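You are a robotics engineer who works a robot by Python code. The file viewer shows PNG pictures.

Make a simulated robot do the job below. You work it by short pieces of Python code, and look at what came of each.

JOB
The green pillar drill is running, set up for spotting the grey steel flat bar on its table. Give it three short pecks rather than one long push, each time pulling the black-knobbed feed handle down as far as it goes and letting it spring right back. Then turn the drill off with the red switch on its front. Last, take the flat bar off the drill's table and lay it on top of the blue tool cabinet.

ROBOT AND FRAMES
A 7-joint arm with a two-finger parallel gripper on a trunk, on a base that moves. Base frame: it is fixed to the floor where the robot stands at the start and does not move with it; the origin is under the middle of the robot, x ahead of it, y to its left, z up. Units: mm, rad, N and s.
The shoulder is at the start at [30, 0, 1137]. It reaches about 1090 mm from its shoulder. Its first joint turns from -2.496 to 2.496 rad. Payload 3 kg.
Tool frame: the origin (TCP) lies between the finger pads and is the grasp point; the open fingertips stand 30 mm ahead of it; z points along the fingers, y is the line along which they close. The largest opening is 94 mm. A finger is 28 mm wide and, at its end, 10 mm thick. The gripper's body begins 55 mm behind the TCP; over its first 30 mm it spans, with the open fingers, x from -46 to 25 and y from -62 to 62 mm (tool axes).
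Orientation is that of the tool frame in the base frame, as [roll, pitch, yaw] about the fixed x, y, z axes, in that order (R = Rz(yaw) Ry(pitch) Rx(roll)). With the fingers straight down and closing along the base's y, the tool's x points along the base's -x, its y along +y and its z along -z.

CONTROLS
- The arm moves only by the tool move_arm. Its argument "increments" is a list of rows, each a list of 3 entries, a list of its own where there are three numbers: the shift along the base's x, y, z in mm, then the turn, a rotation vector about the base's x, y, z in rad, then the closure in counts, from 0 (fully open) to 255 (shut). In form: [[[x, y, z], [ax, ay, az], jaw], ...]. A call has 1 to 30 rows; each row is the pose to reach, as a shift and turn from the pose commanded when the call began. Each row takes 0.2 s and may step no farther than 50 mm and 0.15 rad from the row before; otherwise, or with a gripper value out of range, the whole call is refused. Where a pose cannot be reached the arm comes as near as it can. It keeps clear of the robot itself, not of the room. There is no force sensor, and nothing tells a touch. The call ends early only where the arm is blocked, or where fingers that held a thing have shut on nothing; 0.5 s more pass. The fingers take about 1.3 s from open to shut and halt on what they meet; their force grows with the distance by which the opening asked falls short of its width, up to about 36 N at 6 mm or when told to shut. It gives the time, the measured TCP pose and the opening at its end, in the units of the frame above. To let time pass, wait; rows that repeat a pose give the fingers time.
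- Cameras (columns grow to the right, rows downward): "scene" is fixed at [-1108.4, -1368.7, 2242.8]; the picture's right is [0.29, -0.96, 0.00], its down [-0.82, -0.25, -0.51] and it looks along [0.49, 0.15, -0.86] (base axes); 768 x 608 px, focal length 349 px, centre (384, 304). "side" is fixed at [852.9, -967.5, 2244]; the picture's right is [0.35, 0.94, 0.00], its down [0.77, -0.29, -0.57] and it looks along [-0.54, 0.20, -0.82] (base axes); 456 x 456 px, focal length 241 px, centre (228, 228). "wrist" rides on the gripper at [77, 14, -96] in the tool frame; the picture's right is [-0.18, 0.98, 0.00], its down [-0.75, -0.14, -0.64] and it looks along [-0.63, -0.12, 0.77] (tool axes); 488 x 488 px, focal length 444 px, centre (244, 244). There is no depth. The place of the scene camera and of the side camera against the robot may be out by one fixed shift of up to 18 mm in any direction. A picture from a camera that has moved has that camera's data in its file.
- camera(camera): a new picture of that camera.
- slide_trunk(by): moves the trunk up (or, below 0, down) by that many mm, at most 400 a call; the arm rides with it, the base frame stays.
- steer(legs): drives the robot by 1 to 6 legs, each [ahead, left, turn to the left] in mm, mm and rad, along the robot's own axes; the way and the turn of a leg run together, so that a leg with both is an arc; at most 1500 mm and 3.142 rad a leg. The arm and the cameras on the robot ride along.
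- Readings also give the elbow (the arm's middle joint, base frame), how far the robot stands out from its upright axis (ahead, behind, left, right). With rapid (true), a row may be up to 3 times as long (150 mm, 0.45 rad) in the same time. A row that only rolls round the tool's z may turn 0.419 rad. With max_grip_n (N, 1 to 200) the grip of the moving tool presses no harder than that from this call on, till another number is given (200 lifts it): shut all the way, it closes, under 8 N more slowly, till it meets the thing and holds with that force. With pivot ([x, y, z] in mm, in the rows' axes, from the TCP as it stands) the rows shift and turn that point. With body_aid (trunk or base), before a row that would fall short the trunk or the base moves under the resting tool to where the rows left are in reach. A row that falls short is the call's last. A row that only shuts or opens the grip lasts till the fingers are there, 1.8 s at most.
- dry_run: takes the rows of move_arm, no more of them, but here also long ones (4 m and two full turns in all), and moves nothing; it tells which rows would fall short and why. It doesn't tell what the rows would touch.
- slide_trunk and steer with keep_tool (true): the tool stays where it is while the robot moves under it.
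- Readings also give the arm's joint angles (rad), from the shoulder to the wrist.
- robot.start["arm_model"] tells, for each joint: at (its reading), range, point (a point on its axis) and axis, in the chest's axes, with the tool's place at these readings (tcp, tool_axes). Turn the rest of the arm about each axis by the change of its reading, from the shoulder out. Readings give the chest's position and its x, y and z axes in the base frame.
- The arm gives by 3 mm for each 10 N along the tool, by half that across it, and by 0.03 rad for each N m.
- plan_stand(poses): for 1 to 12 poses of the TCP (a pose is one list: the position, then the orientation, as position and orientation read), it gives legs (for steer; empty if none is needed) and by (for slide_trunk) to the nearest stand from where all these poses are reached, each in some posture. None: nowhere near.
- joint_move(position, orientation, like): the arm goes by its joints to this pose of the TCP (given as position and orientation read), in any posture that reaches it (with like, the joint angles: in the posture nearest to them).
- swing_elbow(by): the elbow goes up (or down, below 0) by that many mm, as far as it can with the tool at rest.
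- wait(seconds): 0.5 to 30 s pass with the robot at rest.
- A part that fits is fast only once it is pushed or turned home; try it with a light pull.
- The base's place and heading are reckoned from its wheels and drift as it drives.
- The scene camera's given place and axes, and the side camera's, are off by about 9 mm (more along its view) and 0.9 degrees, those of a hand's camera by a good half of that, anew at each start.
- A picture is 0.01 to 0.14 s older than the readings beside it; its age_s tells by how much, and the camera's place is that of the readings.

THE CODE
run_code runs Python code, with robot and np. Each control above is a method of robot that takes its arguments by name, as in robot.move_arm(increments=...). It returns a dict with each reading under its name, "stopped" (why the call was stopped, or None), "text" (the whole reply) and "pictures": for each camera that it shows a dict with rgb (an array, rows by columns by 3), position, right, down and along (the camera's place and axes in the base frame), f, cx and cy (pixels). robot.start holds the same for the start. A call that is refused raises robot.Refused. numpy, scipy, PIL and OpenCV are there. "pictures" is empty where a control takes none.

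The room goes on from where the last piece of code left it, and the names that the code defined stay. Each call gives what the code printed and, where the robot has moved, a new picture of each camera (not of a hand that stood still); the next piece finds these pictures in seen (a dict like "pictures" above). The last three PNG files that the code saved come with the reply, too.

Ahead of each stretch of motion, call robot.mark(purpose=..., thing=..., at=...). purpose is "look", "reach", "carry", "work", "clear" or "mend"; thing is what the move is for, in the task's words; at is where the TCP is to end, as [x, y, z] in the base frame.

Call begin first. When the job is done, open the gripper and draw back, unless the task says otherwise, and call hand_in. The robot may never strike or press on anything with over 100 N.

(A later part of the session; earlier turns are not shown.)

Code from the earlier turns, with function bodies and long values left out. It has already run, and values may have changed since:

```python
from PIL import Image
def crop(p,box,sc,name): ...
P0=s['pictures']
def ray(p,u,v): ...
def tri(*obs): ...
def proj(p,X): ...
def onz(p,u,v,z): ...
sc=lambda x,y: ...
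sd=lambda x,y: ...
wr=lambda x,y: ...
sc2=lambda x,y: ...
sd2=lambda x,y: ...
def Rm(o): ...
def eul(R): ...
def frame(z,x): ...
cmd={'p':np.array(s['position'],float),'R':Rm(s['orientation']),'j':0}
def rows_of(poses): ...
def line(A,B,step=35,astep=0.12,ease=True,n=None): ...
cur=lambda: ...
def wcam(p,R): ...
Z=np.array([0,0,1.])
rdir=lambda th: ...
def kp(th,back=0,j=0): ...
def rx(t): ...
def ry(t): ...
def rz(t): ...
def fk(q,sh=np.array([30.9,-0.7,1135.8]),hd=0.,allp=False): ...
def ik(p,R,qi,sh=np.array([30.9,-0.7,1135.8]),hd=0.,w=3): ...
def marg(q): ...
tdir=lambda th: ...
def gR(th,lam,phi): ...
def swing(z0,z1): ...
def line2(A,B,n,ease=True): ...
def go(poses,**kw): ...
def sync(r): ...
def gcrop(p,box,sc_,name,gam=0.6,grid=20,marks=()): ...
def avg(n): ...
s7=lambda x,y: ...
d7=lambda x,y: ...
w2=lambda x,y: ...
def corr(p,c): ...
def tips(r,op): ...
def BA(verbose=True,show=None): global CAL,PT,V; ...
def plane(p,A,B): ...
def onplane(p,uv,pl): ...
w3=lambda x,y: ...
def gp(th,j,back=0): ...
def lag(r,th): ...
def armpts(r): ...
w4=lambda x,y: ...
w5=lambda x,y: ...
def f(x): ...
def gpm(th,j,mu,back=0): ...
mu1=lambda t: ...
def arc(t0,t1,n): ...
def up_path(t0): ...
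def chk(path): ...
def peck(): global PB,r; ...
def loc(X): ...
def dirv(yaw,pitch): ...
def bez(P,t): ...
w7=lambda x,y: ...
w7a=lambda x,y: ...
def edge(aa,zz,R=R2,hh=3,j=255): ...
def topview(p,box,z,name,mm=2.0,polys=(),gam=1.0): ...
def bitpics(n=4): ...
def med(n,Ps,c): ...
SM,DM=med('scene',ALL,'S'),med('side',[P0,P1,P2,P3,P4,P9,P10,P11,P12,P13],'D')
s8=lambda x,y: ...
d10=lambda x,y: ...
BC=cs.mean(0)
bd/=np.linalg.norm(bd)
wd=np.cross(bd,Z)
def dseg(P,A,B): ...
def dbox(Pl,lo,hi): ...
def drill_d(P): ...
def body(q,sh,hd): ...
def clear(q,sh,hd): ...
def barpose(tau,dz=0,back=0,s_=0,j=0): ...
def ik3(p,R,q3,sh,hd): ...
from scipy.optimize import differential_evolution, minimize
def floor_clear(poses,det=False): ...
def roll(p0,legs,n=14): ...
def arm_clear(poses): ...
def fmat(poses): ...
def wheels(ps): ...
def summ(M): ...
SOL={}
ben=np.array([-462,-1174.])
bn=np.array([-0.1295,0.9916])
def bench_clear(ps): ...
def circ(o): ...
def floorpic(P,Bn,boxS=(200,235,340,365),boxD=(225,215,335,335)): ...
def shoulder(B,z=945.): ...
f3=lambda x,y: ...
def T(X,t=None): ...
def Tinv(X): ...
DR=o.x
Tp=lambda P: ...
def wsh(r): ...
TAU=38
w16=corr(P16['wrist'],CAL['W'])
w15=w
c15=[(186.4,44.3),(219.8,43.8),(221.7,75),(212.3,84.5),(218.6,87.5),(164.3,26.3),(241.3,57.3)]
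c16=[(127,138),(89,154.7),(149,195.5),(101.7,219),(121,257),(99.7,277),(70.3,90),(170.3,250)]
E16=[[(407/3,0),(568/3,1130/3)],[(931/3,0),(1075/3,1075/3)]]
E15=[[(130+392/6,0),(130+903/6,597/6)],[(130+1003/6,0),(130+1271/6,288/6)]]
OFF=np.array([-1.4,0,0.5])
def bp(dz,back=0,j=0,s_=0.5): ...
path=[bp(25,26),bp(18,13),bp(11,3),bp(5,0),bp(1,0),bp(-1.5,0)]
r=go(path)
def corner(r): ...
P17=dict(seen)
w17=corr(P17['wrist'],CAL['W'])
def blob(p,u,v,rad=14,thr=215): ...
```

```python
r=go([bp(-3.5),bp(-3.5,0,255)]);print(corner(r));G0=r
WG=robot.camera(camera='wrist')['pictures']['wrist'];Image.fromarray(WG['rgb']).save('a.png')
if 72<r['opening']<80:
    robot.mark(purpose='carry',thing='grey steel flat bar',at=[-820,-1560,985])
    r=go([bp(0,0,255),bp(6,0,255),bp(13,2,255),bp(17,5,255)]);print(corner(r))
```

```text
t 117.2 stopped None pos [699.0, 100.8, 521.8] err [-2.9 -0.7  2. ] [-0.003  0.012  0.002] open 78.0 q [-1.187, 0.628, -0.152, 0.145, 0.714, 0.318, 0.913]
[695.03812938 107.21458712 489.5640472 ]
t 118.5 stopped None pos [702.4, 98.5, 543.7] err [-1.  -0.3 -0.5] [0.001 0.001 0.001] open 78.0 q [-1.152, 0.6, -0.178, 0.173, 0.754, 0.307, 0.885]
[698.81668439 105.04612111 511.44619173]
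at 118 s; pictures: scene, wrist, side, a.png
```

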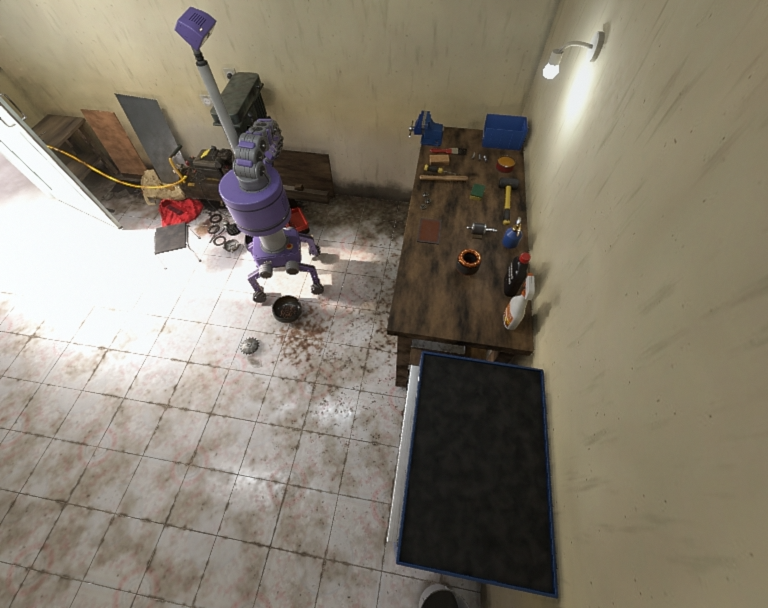

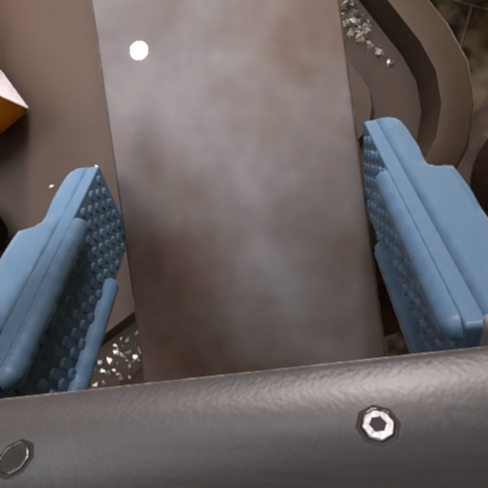

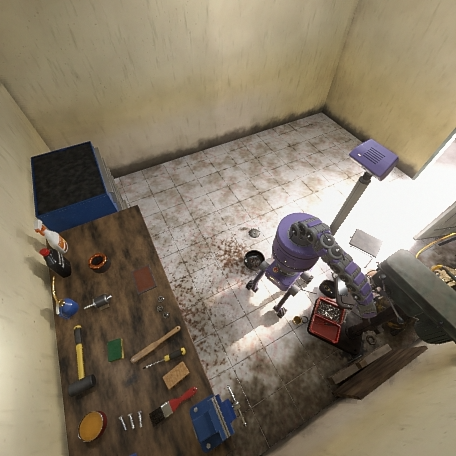

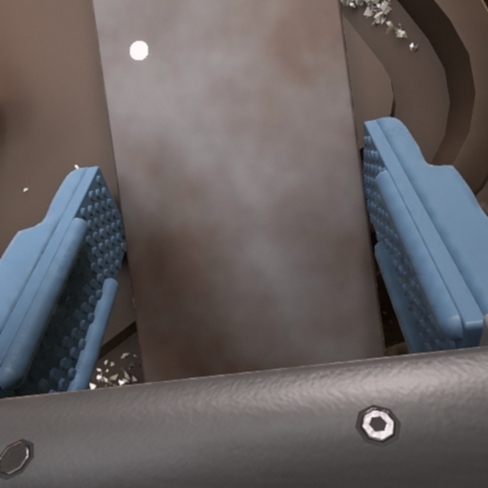

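```python
P18=dict(seen);print(blob(WG,139,50),blob(P18['wrist'],139,50))
Rbar=cmd['R'].copy();p0=cmd['p'].copy();sh2,hd2=wsh(r)
pc_=np.array([660,-455,1065.]);dyaw=np.radians(74-118.6)
ctrl=[p0,p0+np.array([85,-150,40]),np.array([800,-300,720.]),pc_]
tt=np.linspace(0,1,400);PP=np.array([bez(ctrl,t) for t in tt]);sl=np.r_[0,np.cumsum(np.linalg.norm(np.diff(PP,axis=0),axis=1))]
N=28;v=np.minimum(1,np.minimum((np.arange(N)+.8)/6,(N-np.arange(N)-.3)/4));ss=np.cumsum(v)/v.sum()
path=[]
for x in ss:
    p=np.array([np.interp(x*sl[-1],sl,PP[:,k]) for k in range(3)]);u=np.clip((x-.15)/.85,0,1);path.append((p,rz(dyaw*(.5*u+.5*u*u*(3-2*u)))@Rbar,255))
print(chk(path));q=np.array(r['joint angles'])
def barpts(p,R):
    Tt=R@Rbar.T;c=p+R@np.array([-14,0,30])+3*Z;return np.array([c+Tt@(bd*x+wd*y) for x in(-92,0,92) for y in(-39,0,39)])
for i,(p,R,j) in enumerate(path):
    q,e=ik(Tinv(p),rz(-DR[2])@R,q,sh2,hd2);dd={k:v_.min() for k,v_ in drill_d(Tinv(barpts(p,R))).items()};k=min(dd,key=dd.get)
    if i%2==1:print(p.round(),q.round(2),round(e,1),clear(q,sh2,hd2),k,round(dd[k]))
d=robot.dry_run(increments=rows_of(path+[(pc_+[70,-40,-85],path[-1][1],255)]));print(d['text'])
```

```text
(np.float64(139.05872420262665), np.float64(50.63058161350844)) (np.float64(138.96181046676097), np.float64(50.50512729844413))
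(np.float64(34.412938361103286), 0.04866330726440085)
[710.  86. 548.] [-1.13  0.6  -0.17  0.17  0.74  0.32  0.88] 0.0 (35, 'col') bit 53
[726.  53. 558.] [-1.09  0.59 -0.16  0.17  0.71  0.33  0.85] 0.0 (46, 'col') bit 45
[745.  -0. 580.] [-1.03  0.58 -0.14  0.17  0.67  0.36  0.82] 0.0 (75, 'down') col 75
[758. -60. 611.] [-0.94  0.55 -0.14  0.19  0.67  0.37  0.77] 0.0 (99, 'down') col 104
[ 765. -118.  647.] [-0.85  0.51 -0.13  0.22  0.68  0.38  0.74] 0.0 (138, 'down') down 105
[ 766. -174.  688.] [-0.78  0.47 -0.12  0.25  0.7   0.39  0.71] 0.0 (165, 'down') down 106
[ 762. -225.  733.] [-0.7   0.43 -0.11  0.27  0.7   0.4   0.7 ] 0.0 (201, 'down') down 131
[ 753. -273.  782.] [-0.64  0.39 -0.09  0.3   0.7   0.41  0.71] 0.0 (243, 'down') down 170
[ 741. -316.  834.] [-0.57  0.35 -0.08  0.31  0.69  0.43  0.74] 0.0 (289, 'down') down 218
[ 725. -356.  888.] [-0.5   0.31 -0.06  0.32  0.67  0.45  0.79] 0.0 (324, 'up') down 270
[ 706. -392.  944.] [-0.43  0.27 -0.05  0.32  0.65  0.48  0.85] 0.0 (348, 'up') up 283
[ 685. -424. 1001.] [-0.36  0.24 -0.04  0.31  0.62  0.52  0.92] 0.0 (371, 'up') up 302
[ 667. -447. 1047.] [-0.31  0.22 -0.02  0.3   0.6   0.55  0.97] 0.0 (384, 'cover') up 323
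[ 660. -455. 1065.] [-0.3   0.22 -0.02  0.29  0.59  0.57  0.99] 0.0 (384, 'cover') up 333
every row is in reach
at 118 s; pictures: scene, wrist, side
```

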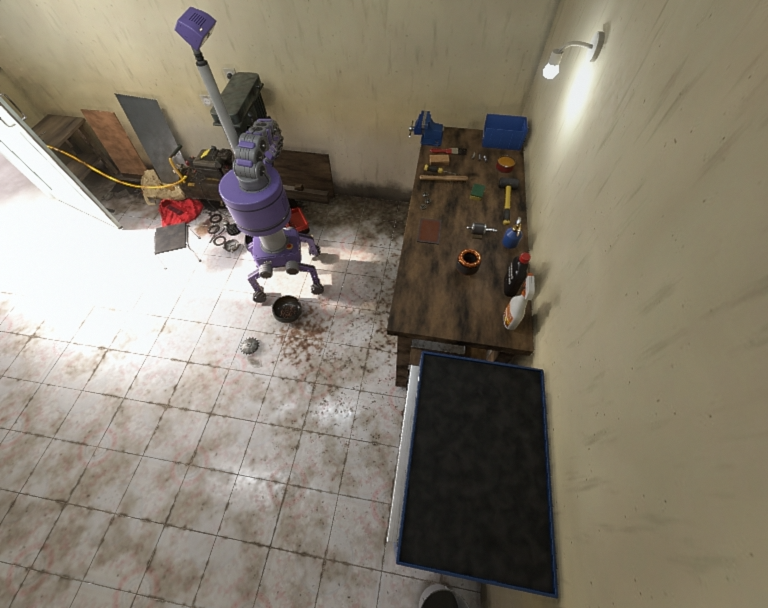

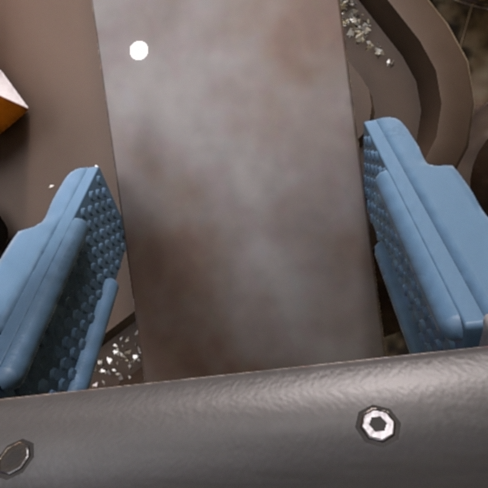

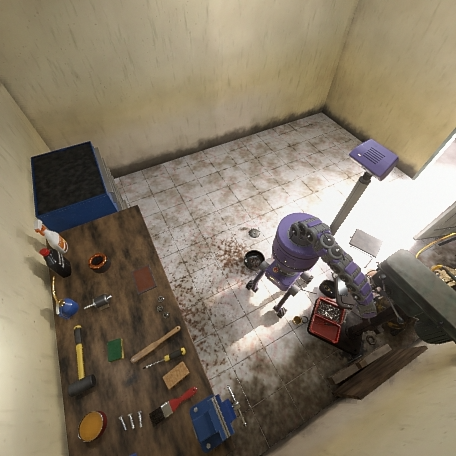

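```python
robot.mark(purpose='carry',thing='grey steel flat bar',at=[-760,-1540,985])
r=go(path);print(r['text'])
Bo=np.array(r['robot x, y, heading']);Bw=np.r_[Tinv([Bo[0],Bo[1],0])[:2],Bo[2]-DR[2]];print(Bw)
Pn={n:robot.camera(camera=n)['pictures'][n] for n in('scene','side','wrist')}
print(blob(Pn['wrist'],139,50));floorpic(Pn,Bw,(220,215,360,345),(225,230,335,350))
```

```text
t 125.2 stopped None pos [658.8, -454.0, 1065.4] err [-1.2  1.   0.4] [0.002 0.006 0.002] open 78.0 q [-0.45, 0.213, 0.096, 0.29, 0.419, 0.557, 1.04]
time_s: 125.2
position: [658.8, -454.0, 1065.4]
orientation: [-3.134, -0.664, 1.288]
opening: 78.0
joint angles: [-0.45, 0.213, 0.096, 0.29, 0.419, 0.557, 1.04]
elbow: [445.8, -472.8, 1351.8]
joints allow a turn about the tool's z of: [1.92, -4.189]
trunk travel left (down, up): [0.0, 390.0]
robot x, y, heading: [195.3, -184.8, -1.141]
stands out: [591.0, 299.0, 361.0, 263.0]
chest position: [201.6, -185.4, 992.1]
chest axes: [[0.4166, -0.9091, -0.003], [0.9091, 0.4166, -0.0024], [0.0034, -0.0017, 1.0]]
[ 193.56671315 -180.07936605   -1.13023989]
(np.float64(138.92912300055158), np.float64(50.539161610590185))
at 125 s; pictures: scene, wrist, side, a.png, b.png
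```

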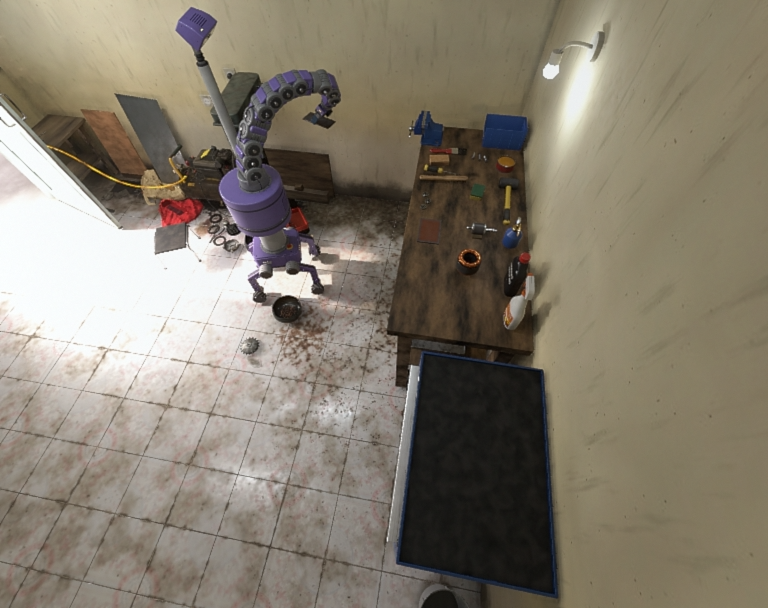

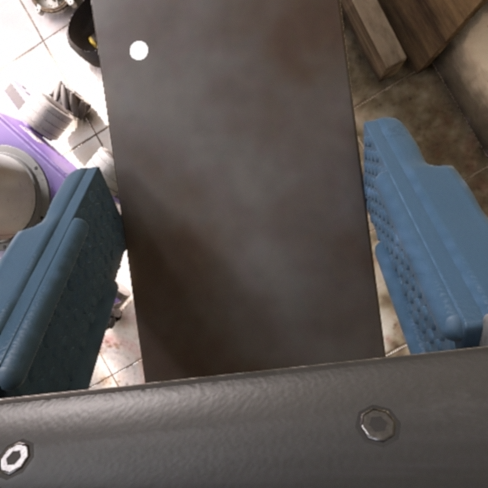

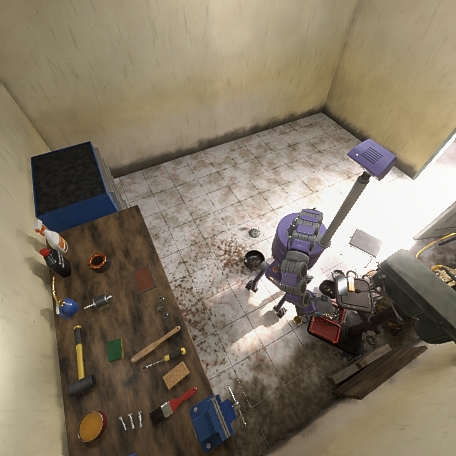

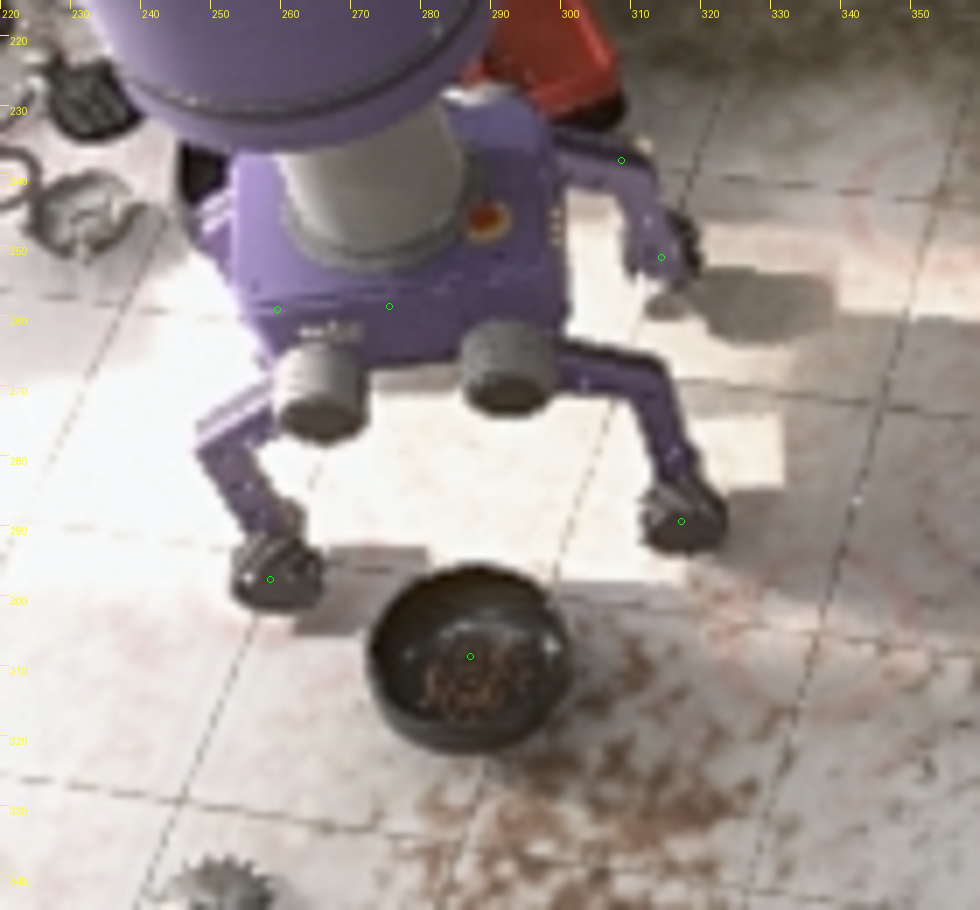

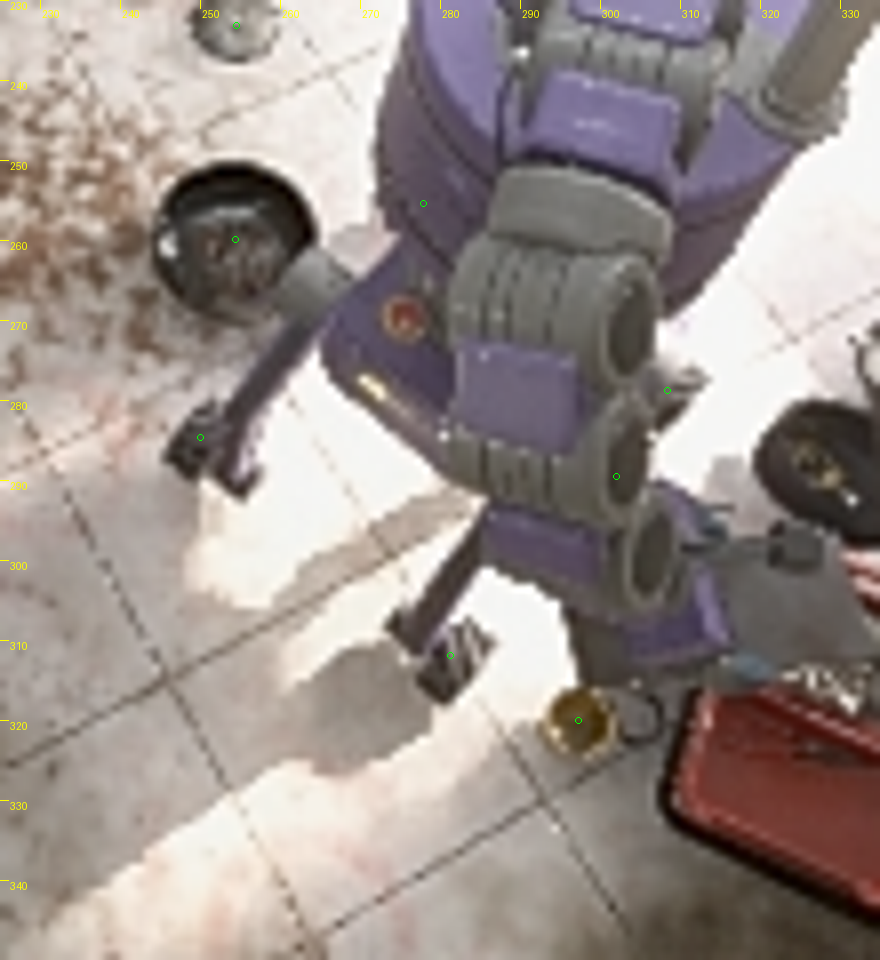

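```python
def wall_clear(ps):
    out=[]
    for w_ in wheels(ps):
        d=(w_-ben)@bn;al=(w_-ben)@np.array([bn[1],-bn[0]]);out.append(np.minimum(np.hypot(np.maximum(d,0),np.minimum(al,0)),d+110))
    return np.min(out,0)-55
GOAL=np.array([-690,-900,-2.3])
for nl in (3,4):
  def cost(x,det=False):
    legs=x.reshape(-1,3);ps=roll(Bw,legs,16);e=ps[-1]
    tn=GOAL[2]-e[2];dd=rz(-e[2])[:2,:2]@(GOAL[:2]-e[:2]);A_,B_=(np.sin(tn)/tn,(1-np.cos(tn))/tn) if abs(tn)>1e-6 else (1,0)
    lg=np.r_[np.linalg.solve([[A_,-B_],[B_,A_]],dd),tn];ps=np.r_[ps,roll(e,[lg],40)];legs=np.r_[legs,[lg]];M=fmat(ps)
    if det:print(legs.round(2).tolist(),e.round(2),summ(M),wall_clear(ps).min().round());return legs
    return -min(M[2:].min(),75)-0.3*min(M[-40:].min(),110)+max(0,90-wall_clear(ps).min())+0.02*np.hypot(legs[:,0],legs[:,1]).sum()+4*np.abs(legs[:,2]).sum()
  for seed in (1,2):
    o=differential_evolution(cost,[(-60,450),(-250,400),(-1.4,0.2)]*(nl-1),seed=seed,maxiter=250,popsize=12,tol=1e-4,polish=False,recombination=.9);SOL['cab',nl,seed]=cost(o.x,True)
```

```text
[[73.27, -236.52, -0.54], [359.88, 399.99, -1.4], [681.59, -204.27, 0.77]] [  -5.38 -785.86   -3.07] {'bowl': 33, 'gear': 146, 'cup': 75, 'ring': 136, 'pan': 81, 'stool': 437, 'housing': 205, 'rod': 33, 'drillbase': 142} 75.0
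[[81.1, -207.19, -0.69], [168.05, -96.56, -0.66], [746.14, 38.02, 0.18]] [-171.14 -363.88   -2.48] {'bowl': -17, 'gear': 44, 'cup': 75, 'ring': 136, 'pan': 81, 'stool': 437, 'housing': 205, 'rod': 16, 'drillbase': 142} 75.0
[[13.23, -233.41, -0.11], [94.4, -6.24, -1.4], [193.75, 399.93, -1.1], [494.47, 124.09, 1.44]] [-254.41 -731.28   -3.74] {'bowl': 61, 'gear': 62, 'cup': 75, 'ring': 136, 'pan': 81, 'stool': 437, 'housing': 205, 'rod': 53, 'drillbase': 142} 75.0
[[14.28, -232.98, -0.1], [93.21, -7.91, -1.4], [194.6, 399.97, -1.11], [494.59, 124.36, 1.44]] [-254.3  -731.23   -3.74] {'bowl': 61, 'gear': 62, 'cup': 75, 'ring': 136, 'pan': 81, 'stool': 437, 'housing': 205, 'rod': 53, 'drillbase': 142} 75.0
at 125 s; pictures: none, as the robot has not moved
```

```python
GOAL=np.array([-600,-895,-2.95])
for nl in (3,4):
  def cost(x,det=False):
    legs=x.reshape(-1,3);ps=roll(Bw,legs,16);e=ps[-1]
    tn=GOAL[2]-e[2];dd=rz(-e[2])[:2,:2]@(GOAL[:2]-e[:2]);A_,B_=(np.sin(tn)/tn,(1-np.cos(tn))/tn) if abs(tn)>1e-6 else (1,0)
    lg=np.r_[np.linalg.solve([[A_,-B_],[B_,A_]],dd),tn];ps=np.r_[ps,roll(e,[lg],40)];legs=np.r_[legs,[lg]];M=fmat(ps)
    if det:print(legs.round(2).tolist(),e.round(2),summ(M),wall_clear(ps).min().round());return legs
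    return -min(M[2:].min(),75)-0.1*min(M[-40:].min(),100)+max(0,75-wall_clear(ps).min())+0.02*np.hypot(legs[:,0],legs[:,1]).sum()+25*np.abs(legs[:,2]).sum()
  for seed in (1,2):
    bn_=[(-20,200),(-260,-50),(-1.0,0.1)]+([(0,350),(-60,200),(-1.5,0)] if nl==4 else [])+[(0,450),(100,450),(-1.6,0.1)]
    o=differential_evolution(cost,bn_,seed=seed,maxiter=250,popsize=12,tol=1e-4,polish=False,recombination=.9);SOL['cab',nl,seed]=cost(o.x,True)
```

```text
[[22.75, -179.75, -0.16], [347.01, 319.81, -1.6], [757.4, 53.41, -0.06]] [ 127.26 -677.19   -2.89] {'bowl': 56, 'gear': 129, 'cup': 75, 'ring': 136, 'pan': 81, 'stool': 437, 'housing': 205, 'rod': 53, 'drillbase': 142} 70.0
[[20.46, -217.28, -0.15], [273.44, 406.07, -1.6], [826.4, 42.63, -0.07]] [ 195.74 -668.56   -2.88] {'bowl': 58, 'gear': 89, 'cup': 73, 'ring': 132, 'pan': 81, 'stool': 437, 'housing': 205, 'rod': 53, 'drillbase': 142} 70.0
[[-2.89, -152.81, -0.02], [244.71, 11.4, -1.41], [90.18, 222.32, -0.38], [625.79, 79.21, -0.0]] [  -0.75 -698.07   -2.95] {'bowl': 62, 'gear': 122, 'cup': 75, 'ring': 136, 'pan': 81, 'stool': 437, 'housing': 205, 'rod': 53, 'drillbase': 142} 70.0
[[-2.92, -152.69, -0.02], [237.04, 2.68, -1.41], [85.53, 232.82, -0.39], [629.1, 79.63, -0.0]] [   2.42 -697.03   -2.95] {'bowl': 62, 'gear': 122, 'cup': 75, 'ring': 136, 'pan': 81, 'stool': 437, 'housing': 205, 'rod': 53, 'drillbase': 142} 70.0
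at 125 s; pictures: none, as the robot has not moved
```

```python
LG=[[23,-182,-0.16],[345,322,-1.59]]
r=robot.steer(legs=LG);print(r['text']);print(roll(Bw,LG)[-1])
Bo=np.array(r['robot x, y, heading']);Bw=np.r_[Tinv([Bo[0],Bo[1],0])[:2],Bo[2]-DR[2]];print(Bw)
Pn={n:robot.camera(camera=n)['pictures'][n] for n in('scene','side','wrist')}
print(blob(Pn['wrist'],139,50,14,150));floorpic(Pn,Bw,(260,225,420,370),(170,235,330,345))
```

```text
time_s: 130.6
position: [-222.9, -1077.7, 1064.6]
orientation: [-3.137, -0.663, -0.473]
opening: 78.0
joint angles: [-0.449, 0.213, 0.096, 0.29, 0.419, 0.557, 1.038]
elbow: [-201.6, -869.9, 1353.4]
trunk travel left (down, up): [0.0, 390.0]
robot x, y, heading: [128.8, -678.2, -2.904]
stands out: [591.0, 288.0, 361.0, 271.0]
chest position: [129.0, -681.2, 991.9]
chest axes: [[-0.9717, -0.2362, -0.0029], [0.2362, -0.9717, -0.003], [-0.0021, -0.0036, 1.0]]
cut short: leg 2
[ 130.83736835 -677.68058342   -2.88023989]
[ 132.3795002  -674.16633711   -2.89323989]
(np.float64(138.38), np.float64(53.42))
at 131 s; pictures: scene, wrist, side, a.png, b.png
```

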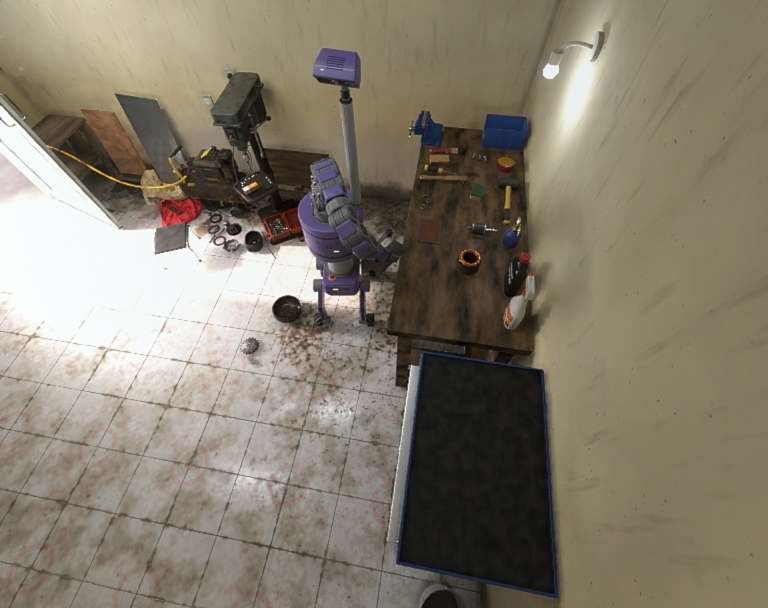

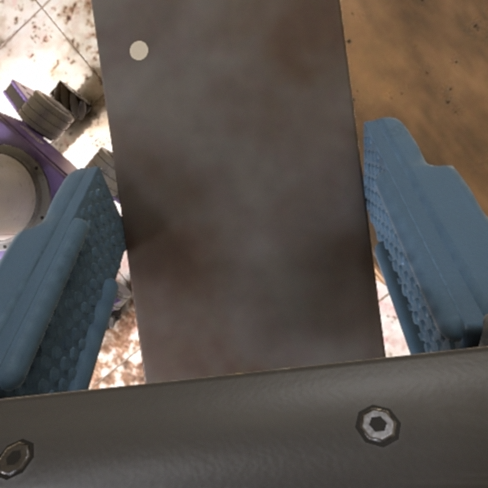

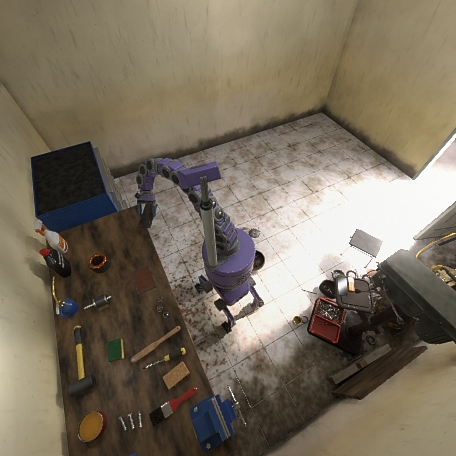

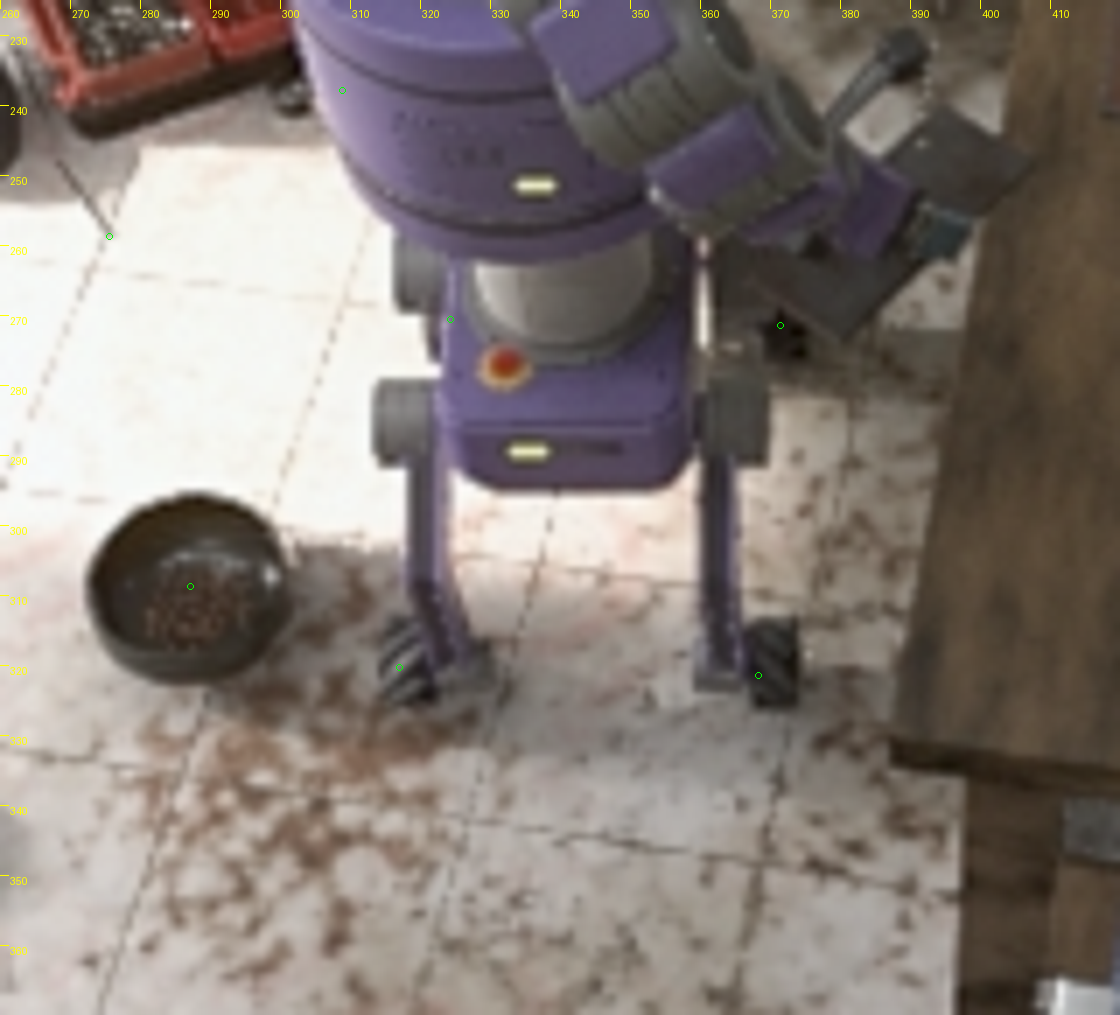

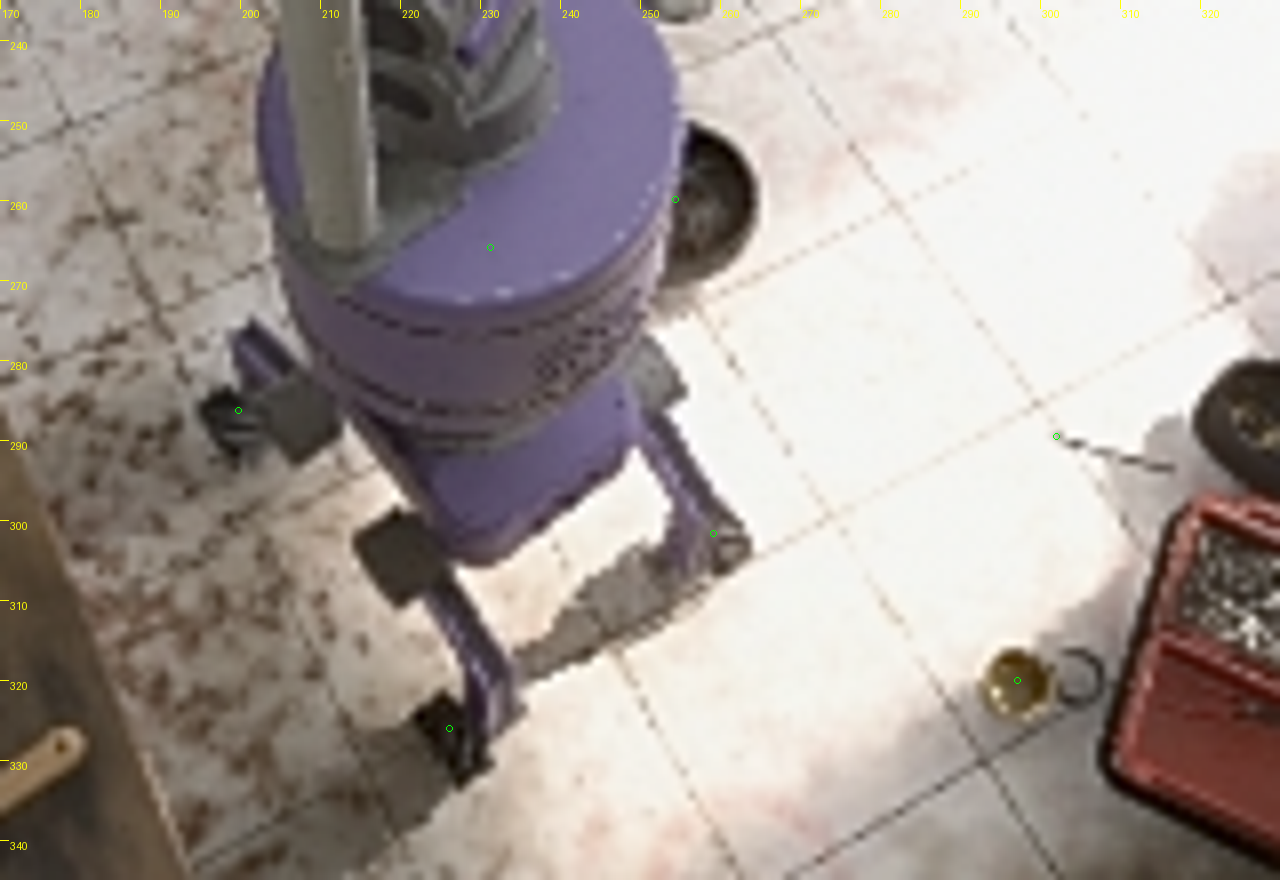

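```python
Bw=Bw+[0,-8,0.005];LG=[[760,25,0.0]];ps=roll(Bw,LG,30);print(ps[-1],summ(fmat(ps)),wall_clear(ps).min())
r=robot.steer(legs=LG);print(r['text'])
Bo=np.array(r['robot x, y, heading'])
Pn={n:robot.camera(camera=n)['pictures'][n] for n in('scene','side','wrist')}
Sn=corr(Pn['scene'],CAL['S']);Dn_=corr(Pn['side'],CAL['D'])
bpn=barpts(np.array(r['position']),Rm(r['orientation']))[[0,2,6,8]]+3*Z
u,v=proj(Sn,bpn).mean(0).astype(int);gcrop(Sn,(u-70,v-70,u+70,v+70),7,'a.png',0.6,10,proj(Sn,bpn));print(u-70,v-70)
u,v=proj(Dn_,bpn).mean(0).astype(int);gcrop(Dn_,(u-40,v-40,u+40,v+40),10,'b.png',0.6,10,proj(Dn_,bpn));print(u-40,v-40)
```

```text
[-597.09311447 -896.86311036   -2.88823989] {'bowl': 100, 'gear': 370, 'cup': 273, 'ring': 342, 'pan': 554, 'stool': 994, 'housing': 757, 'rod': 402, 'drillbase': 414} 73.3221497718904
time_s: 134.8
position: [-967.6, -1267.5, 1065.2]
orientation: [-3.134, -0.664, -0.495]
opening: 78.0
joint angles: [-0.449, 0.213, 0.096, 0.29, 0.419, 0.557, 1.038]
elbow: [-939.3, -1056.2, 1350.8]
trunk travel left (down, up): [0.0, 390.0]
robot x, y, heading: [-610.6, -878.8, -2.926]
stands out: [590.0, 287.0, 361.0, 271.0]
chest position: [-606.9, -878.7, 992.8]
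chest axes: [[-0.9766, -0.215, -0.0028], [0.215, -0.9766, -0.0026], [-0.0022, -0.0031, 1.0]]
303 381
67 108
at 135 s; pictures: scene, wrist, side, a.png, b.png
```

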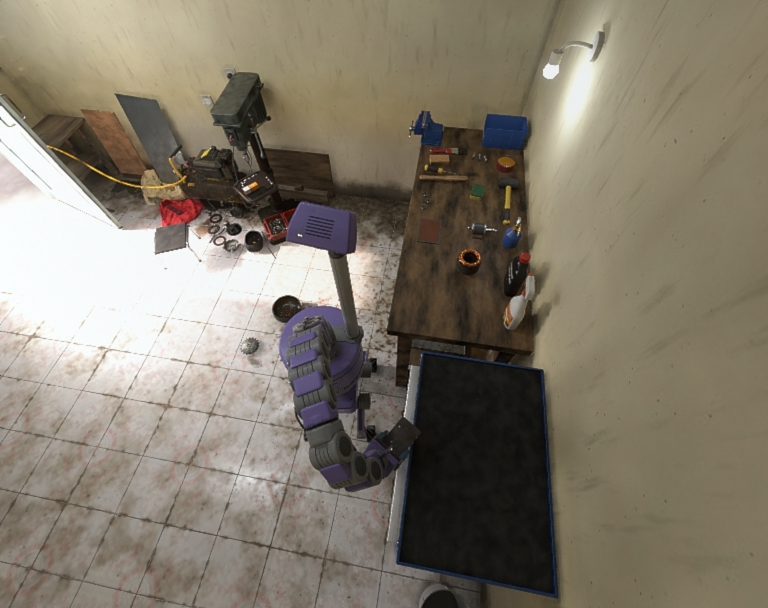

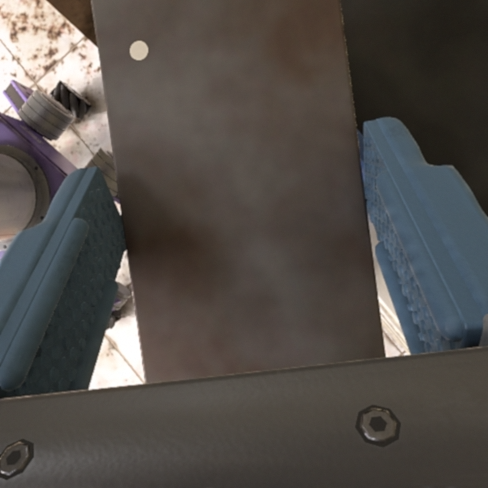

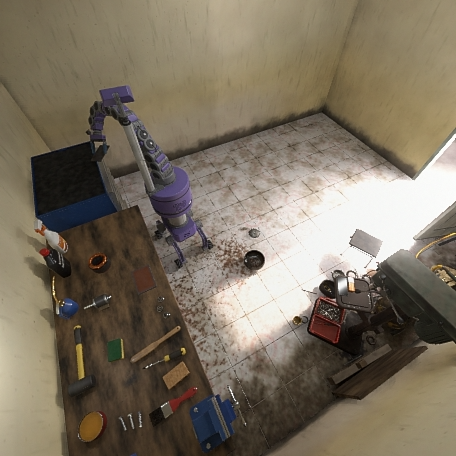

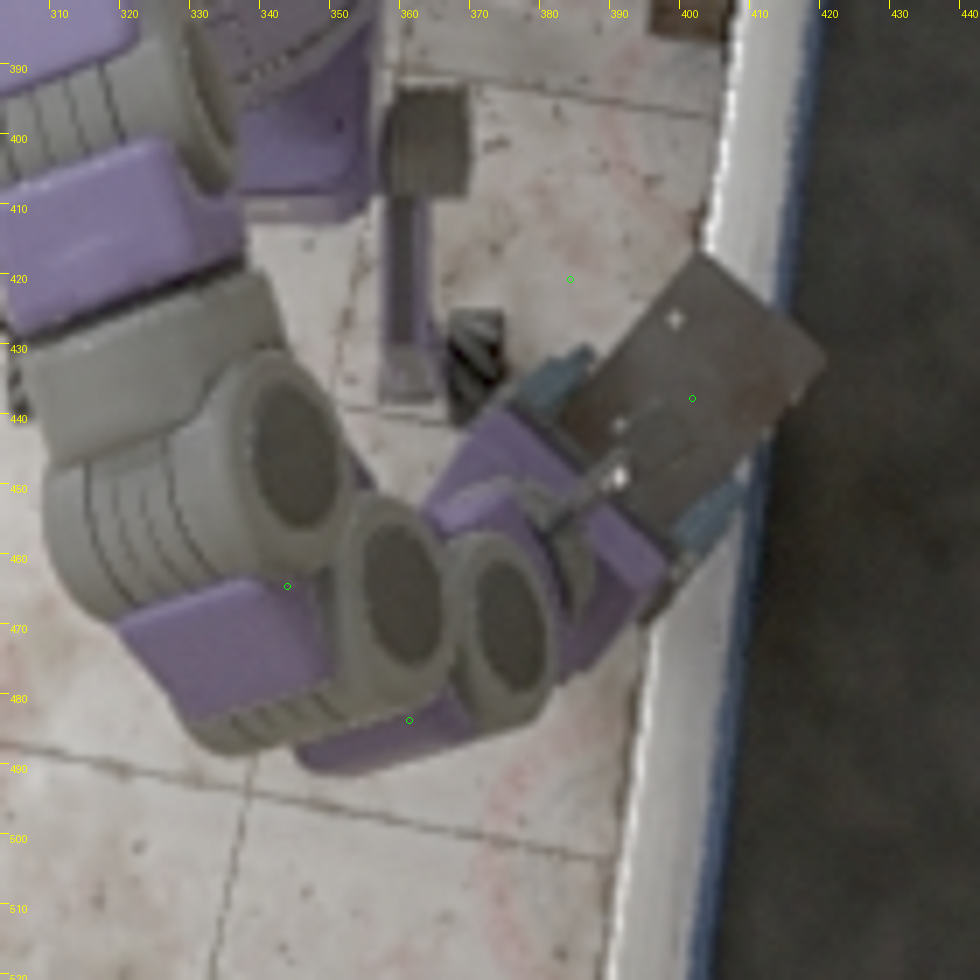

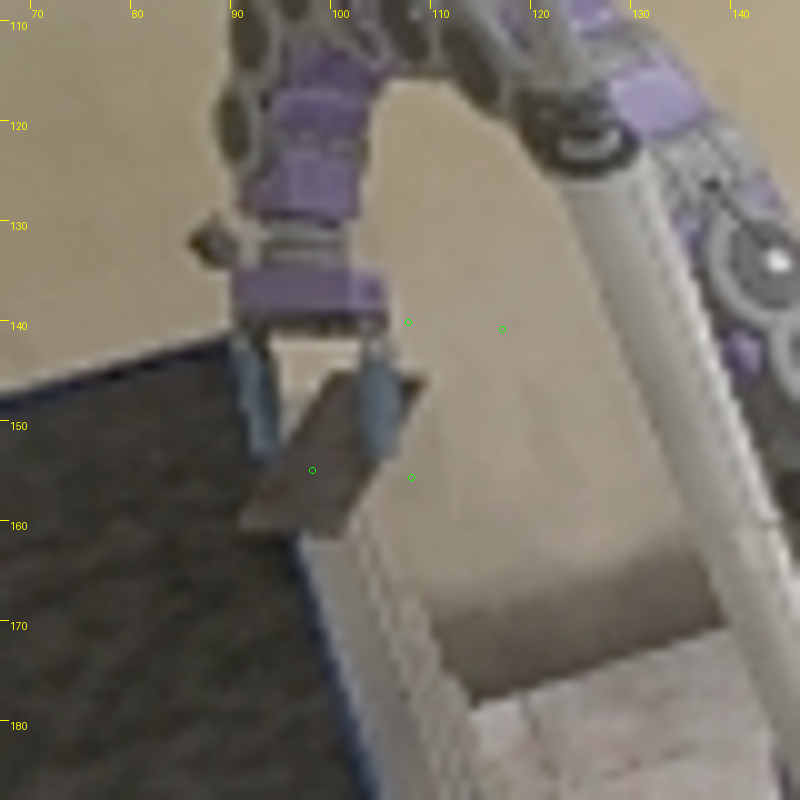

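```python
cS=[(303+701/7,381+249/7),(303+829/7,381+357/7)];cD=[(67+341/10,108+540/10),(67+234/10,108+528/10)]
for u,v,X in zip(cS,cD,bpn[2:]):
    Y,e=tri((Sn,*u),(Dn_,*v));print(Y,e,X.round(1),(Y-X).round(1),(onz(Sn,*u,X[2])-X).round(1))
for k in('cab1','cab2','cab3','cab4'):print(k,PT[k].round(1))
print(np.linalg.norm(onz(Sn,*cS[0],1040)-onz(Sn,*cS[1],1040)))
gcrop(SM,(405,335,560,395),7,'a.png',0.6,10);gcrop(DM,(25,132,125,225),10,'b.png',0.6,10,proj(DM,[PT['cab%d'%i] for i in(1,2,3,4)]))
```

```text
[ -827.  -1336.3  1024.8] [1.9, 1.9] [ -861.3 -1278.7  1039.3] [ 34.3 -57.6 -14.5] [ 30.6 -56.1   0. ]
[ -859.9 -1407.3  1031.3] [2.4, 2.4] [ -897.3 -1347.9  1038.8] [ 37.4 -59.4  -7.5] [ 35.4 -56.8   0. ]
cab1 [ -552.3 -1340.4   968.3]
cab2 [ -498.  -1799.9   961. ]
cab3 [-1228.2 -1420.5   960.4]
cab4 [-1175.2 -1877.9   959.5]
76.4966012316887
at 135 s; pictures: a.png, b.png
```

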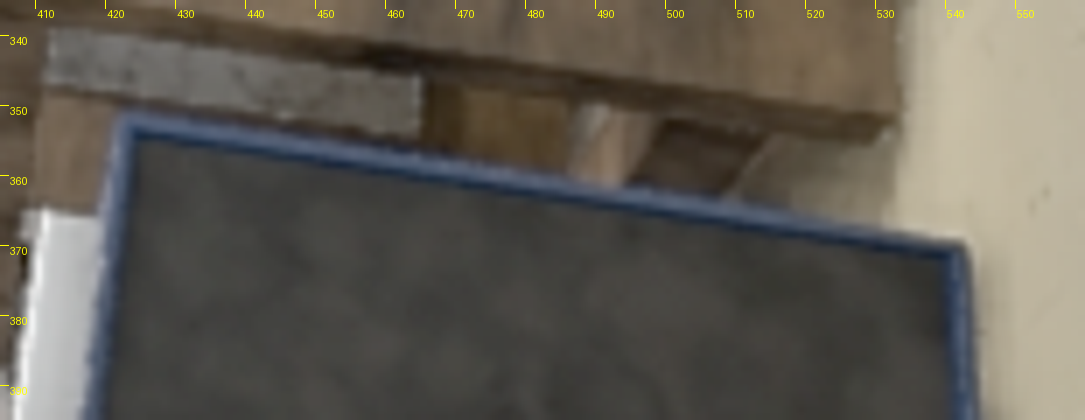

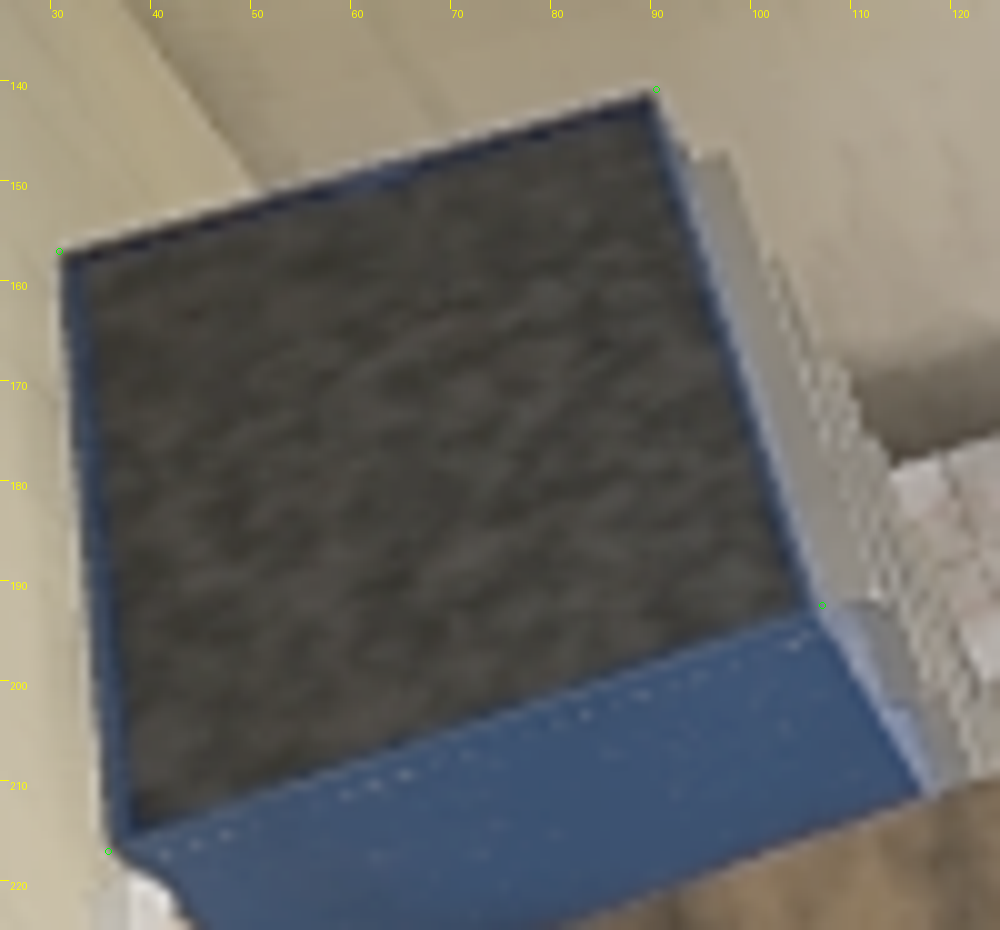

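```python
sync(r);p0=cmd['p'].copy();R0_=cmd['R'].copy()
yaw=np.degrees(np.arctan2(R0_[1,2],R0_[0,2]));Rg0=Rm(G0['orientation']);yg=np.degrees(np.arctan2(Rg0[1,2],Rg0[0,2]))
Rp=rz(np.radians(yaw-yg))@Rg0
def cp(z,j=255,back=0): return (np.array([-880,-1510,z])-Rp@np.array([-14,0,30+back]),Rp,j)
E=cp(973);N=13;path=[]
for i,(p,R,j) in enumerate(line2(cur(),E,N)):
    t=(i+1)/N;t=.35*t+.65*(3*t*t-2*t**3);path.append((bez([p0,p0*.3+E[0]*.7+Z*42,E[0]+Z*60,E[0]],t),R,255))
print(chk(path),[int(p[2]-32) for p,_,_ in path])
d=robot.dry_run(increments=rows_of(path+[cp(940)]));print(d['text'])
if 'would fall short' not in d['text']:
    robot.mark(purpose='carry',thing='grey steel flat bar',at=cp(962)[0].round().tolist())
    r=go(path);zc=973;e0=r['position'][2]-cmd['p'][2]
    while r['position'][2]-cmd['p'][2]<min(e0,0.5)+1.6 and zc>940 and not r['stopped']:
        zc-=6;r=go([cp(zc)])
    print(zc,corner(r))
```

```text
(np.float64(34.80112931106526), 0.0009550996522750565) [1033, 1033, 1032, 1032, 1030, 1027, 1023, 1016, 1008, 998, 988, 979, 973]
every row is in reach
t 137.8 stopped None pos [-886.9, -1508.9, 1005.4] err [-0.1 -2.2  0.2] [-0.007  0.004  0.002] open 78.0 q [-0.696, 0.361, -0.003, 0.134, 0.661, 0.543, 1.417]
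t 138.5 stopped None pos [-886.9, -1507.7, 998.5] err [-0.1 -1.  -0.7] [-0.007  0.004  0.002] open 78.0 q [-0.696, 0.361, -0.003, 0.138, 0.661, 0.538, 1.408]
t 139.0 stopped None pos [-886.0, -1506.4, 992.7] err [ 0.8  0.3 -0.5] [-0.008  0.005  0.   ] open 78.0 q [-0.696, 0.361, -0.005, 0.143, 0.663, 0.532, 1.396]
t 139.6 stopped None pos [-885.9, -1505.7, 992.0] err [0.9 1.  4.8] [-0.012  0.004  0.   ] open 78.0 q [-0.695, 0.363, -0.005, 0.143, 0.665, 0.531, 1.391]
time_s: 139.6
position: [-885.9, -1505.7, 992.0]
orientation: [-3.142, -0.668, -0.498]
opening: 78.0
joint angles: [-0.695, 0.363, -0.005, 0.143, 0.665, 0.531, 1.391]
elbow: [-905.5, -1238.7, 1242.3]
joints allow a turn about the tool's z of: [1.571, -4.887]
trunk travel left (down, up): [0.0, 390.0]
robot x, y, heading: [-610.3, -878.7, -2.926]
stands out: [574.0, 287.0, 612.0, 271.0]
chest position: [-605.8, -880.0, 992.7]
chest axes: [[-0.9766, -0.2151, -0.002], [0.2151, -0.9766, -0.0036], [-0.0012, -0.004, 1.0]]
955 [ -879.23627825 -1509.33703157   959.77630043]
at 140 s; pictures: scene, wrist, side
```

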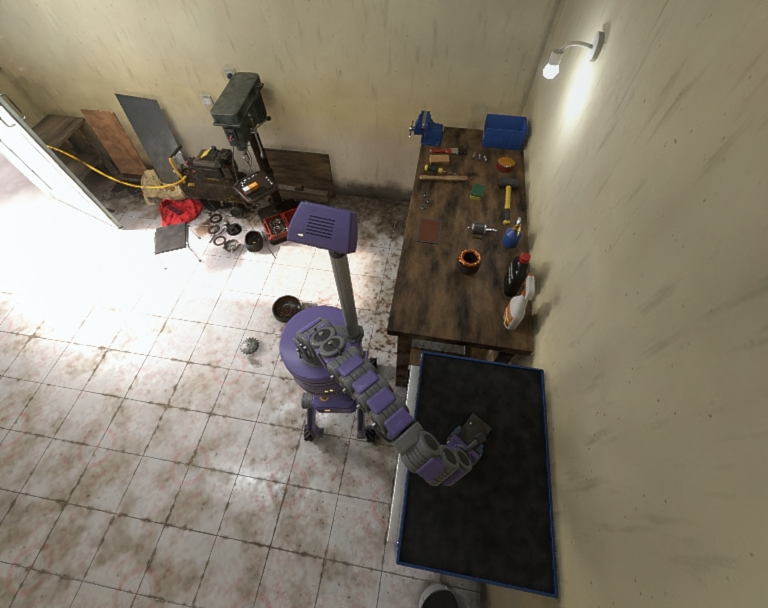

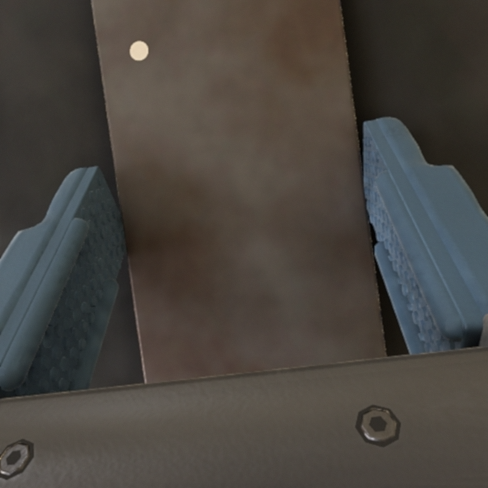

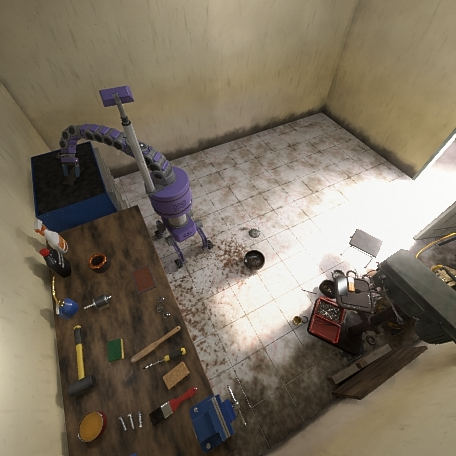

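```python
A=cp(960.3);end=A[0]+np.array([0,135,125.])
path=[A,cp(960.3,0)]+[(bez([A[0],A[0]+Z*85,end],t),Rp,0) for t in (.07,.22,.4,.58,.76,.91,1)]
d=robot.dry_run(increments=rows_of(path));print(d['text'],chk(path))
if 'would fall short' not in d['text']:
    robot.mark(purpose='clear',thing='grey steel flat bar',at=end.round().tolist())
    r=go(path)
Pn={n:robot.camera(camera=n)['pictures'][n] for n in('scene','side')}
def pair(A,B,box,k,name):
    im=np.concatenate([x['rgb'][box[1]:box[3],box[0]:box[2]] for x in(A,B)],1);im=(255*(im/255.)**.7).astype(np.uint8);Image.fromarray(im).resize((im.shape[1]*k,im.shape[0]*k),Image.BICUBIC).save(name)
pair(P0['scene'],Pn['scene'],(205,100,325,265),6,'a.png');pair(P0['side'],Pn['side'],(240,220,420,360),4,'b.png')
```

```text
every row is in reach (np.float64(38.08133873697191), 0.0)
t 142.7 stopped None pos [-888.1, -1373.2, 1117.8] err [-1.3 -1.5  0.3] [-0.003  0.005  0.003] open 94.0 q [-0.604, 0.215, 0.033, 0.25, 0.581, 0.565, 1.299]
at 143 s; pictures: scene, wrist, side, a.png, b.png
```

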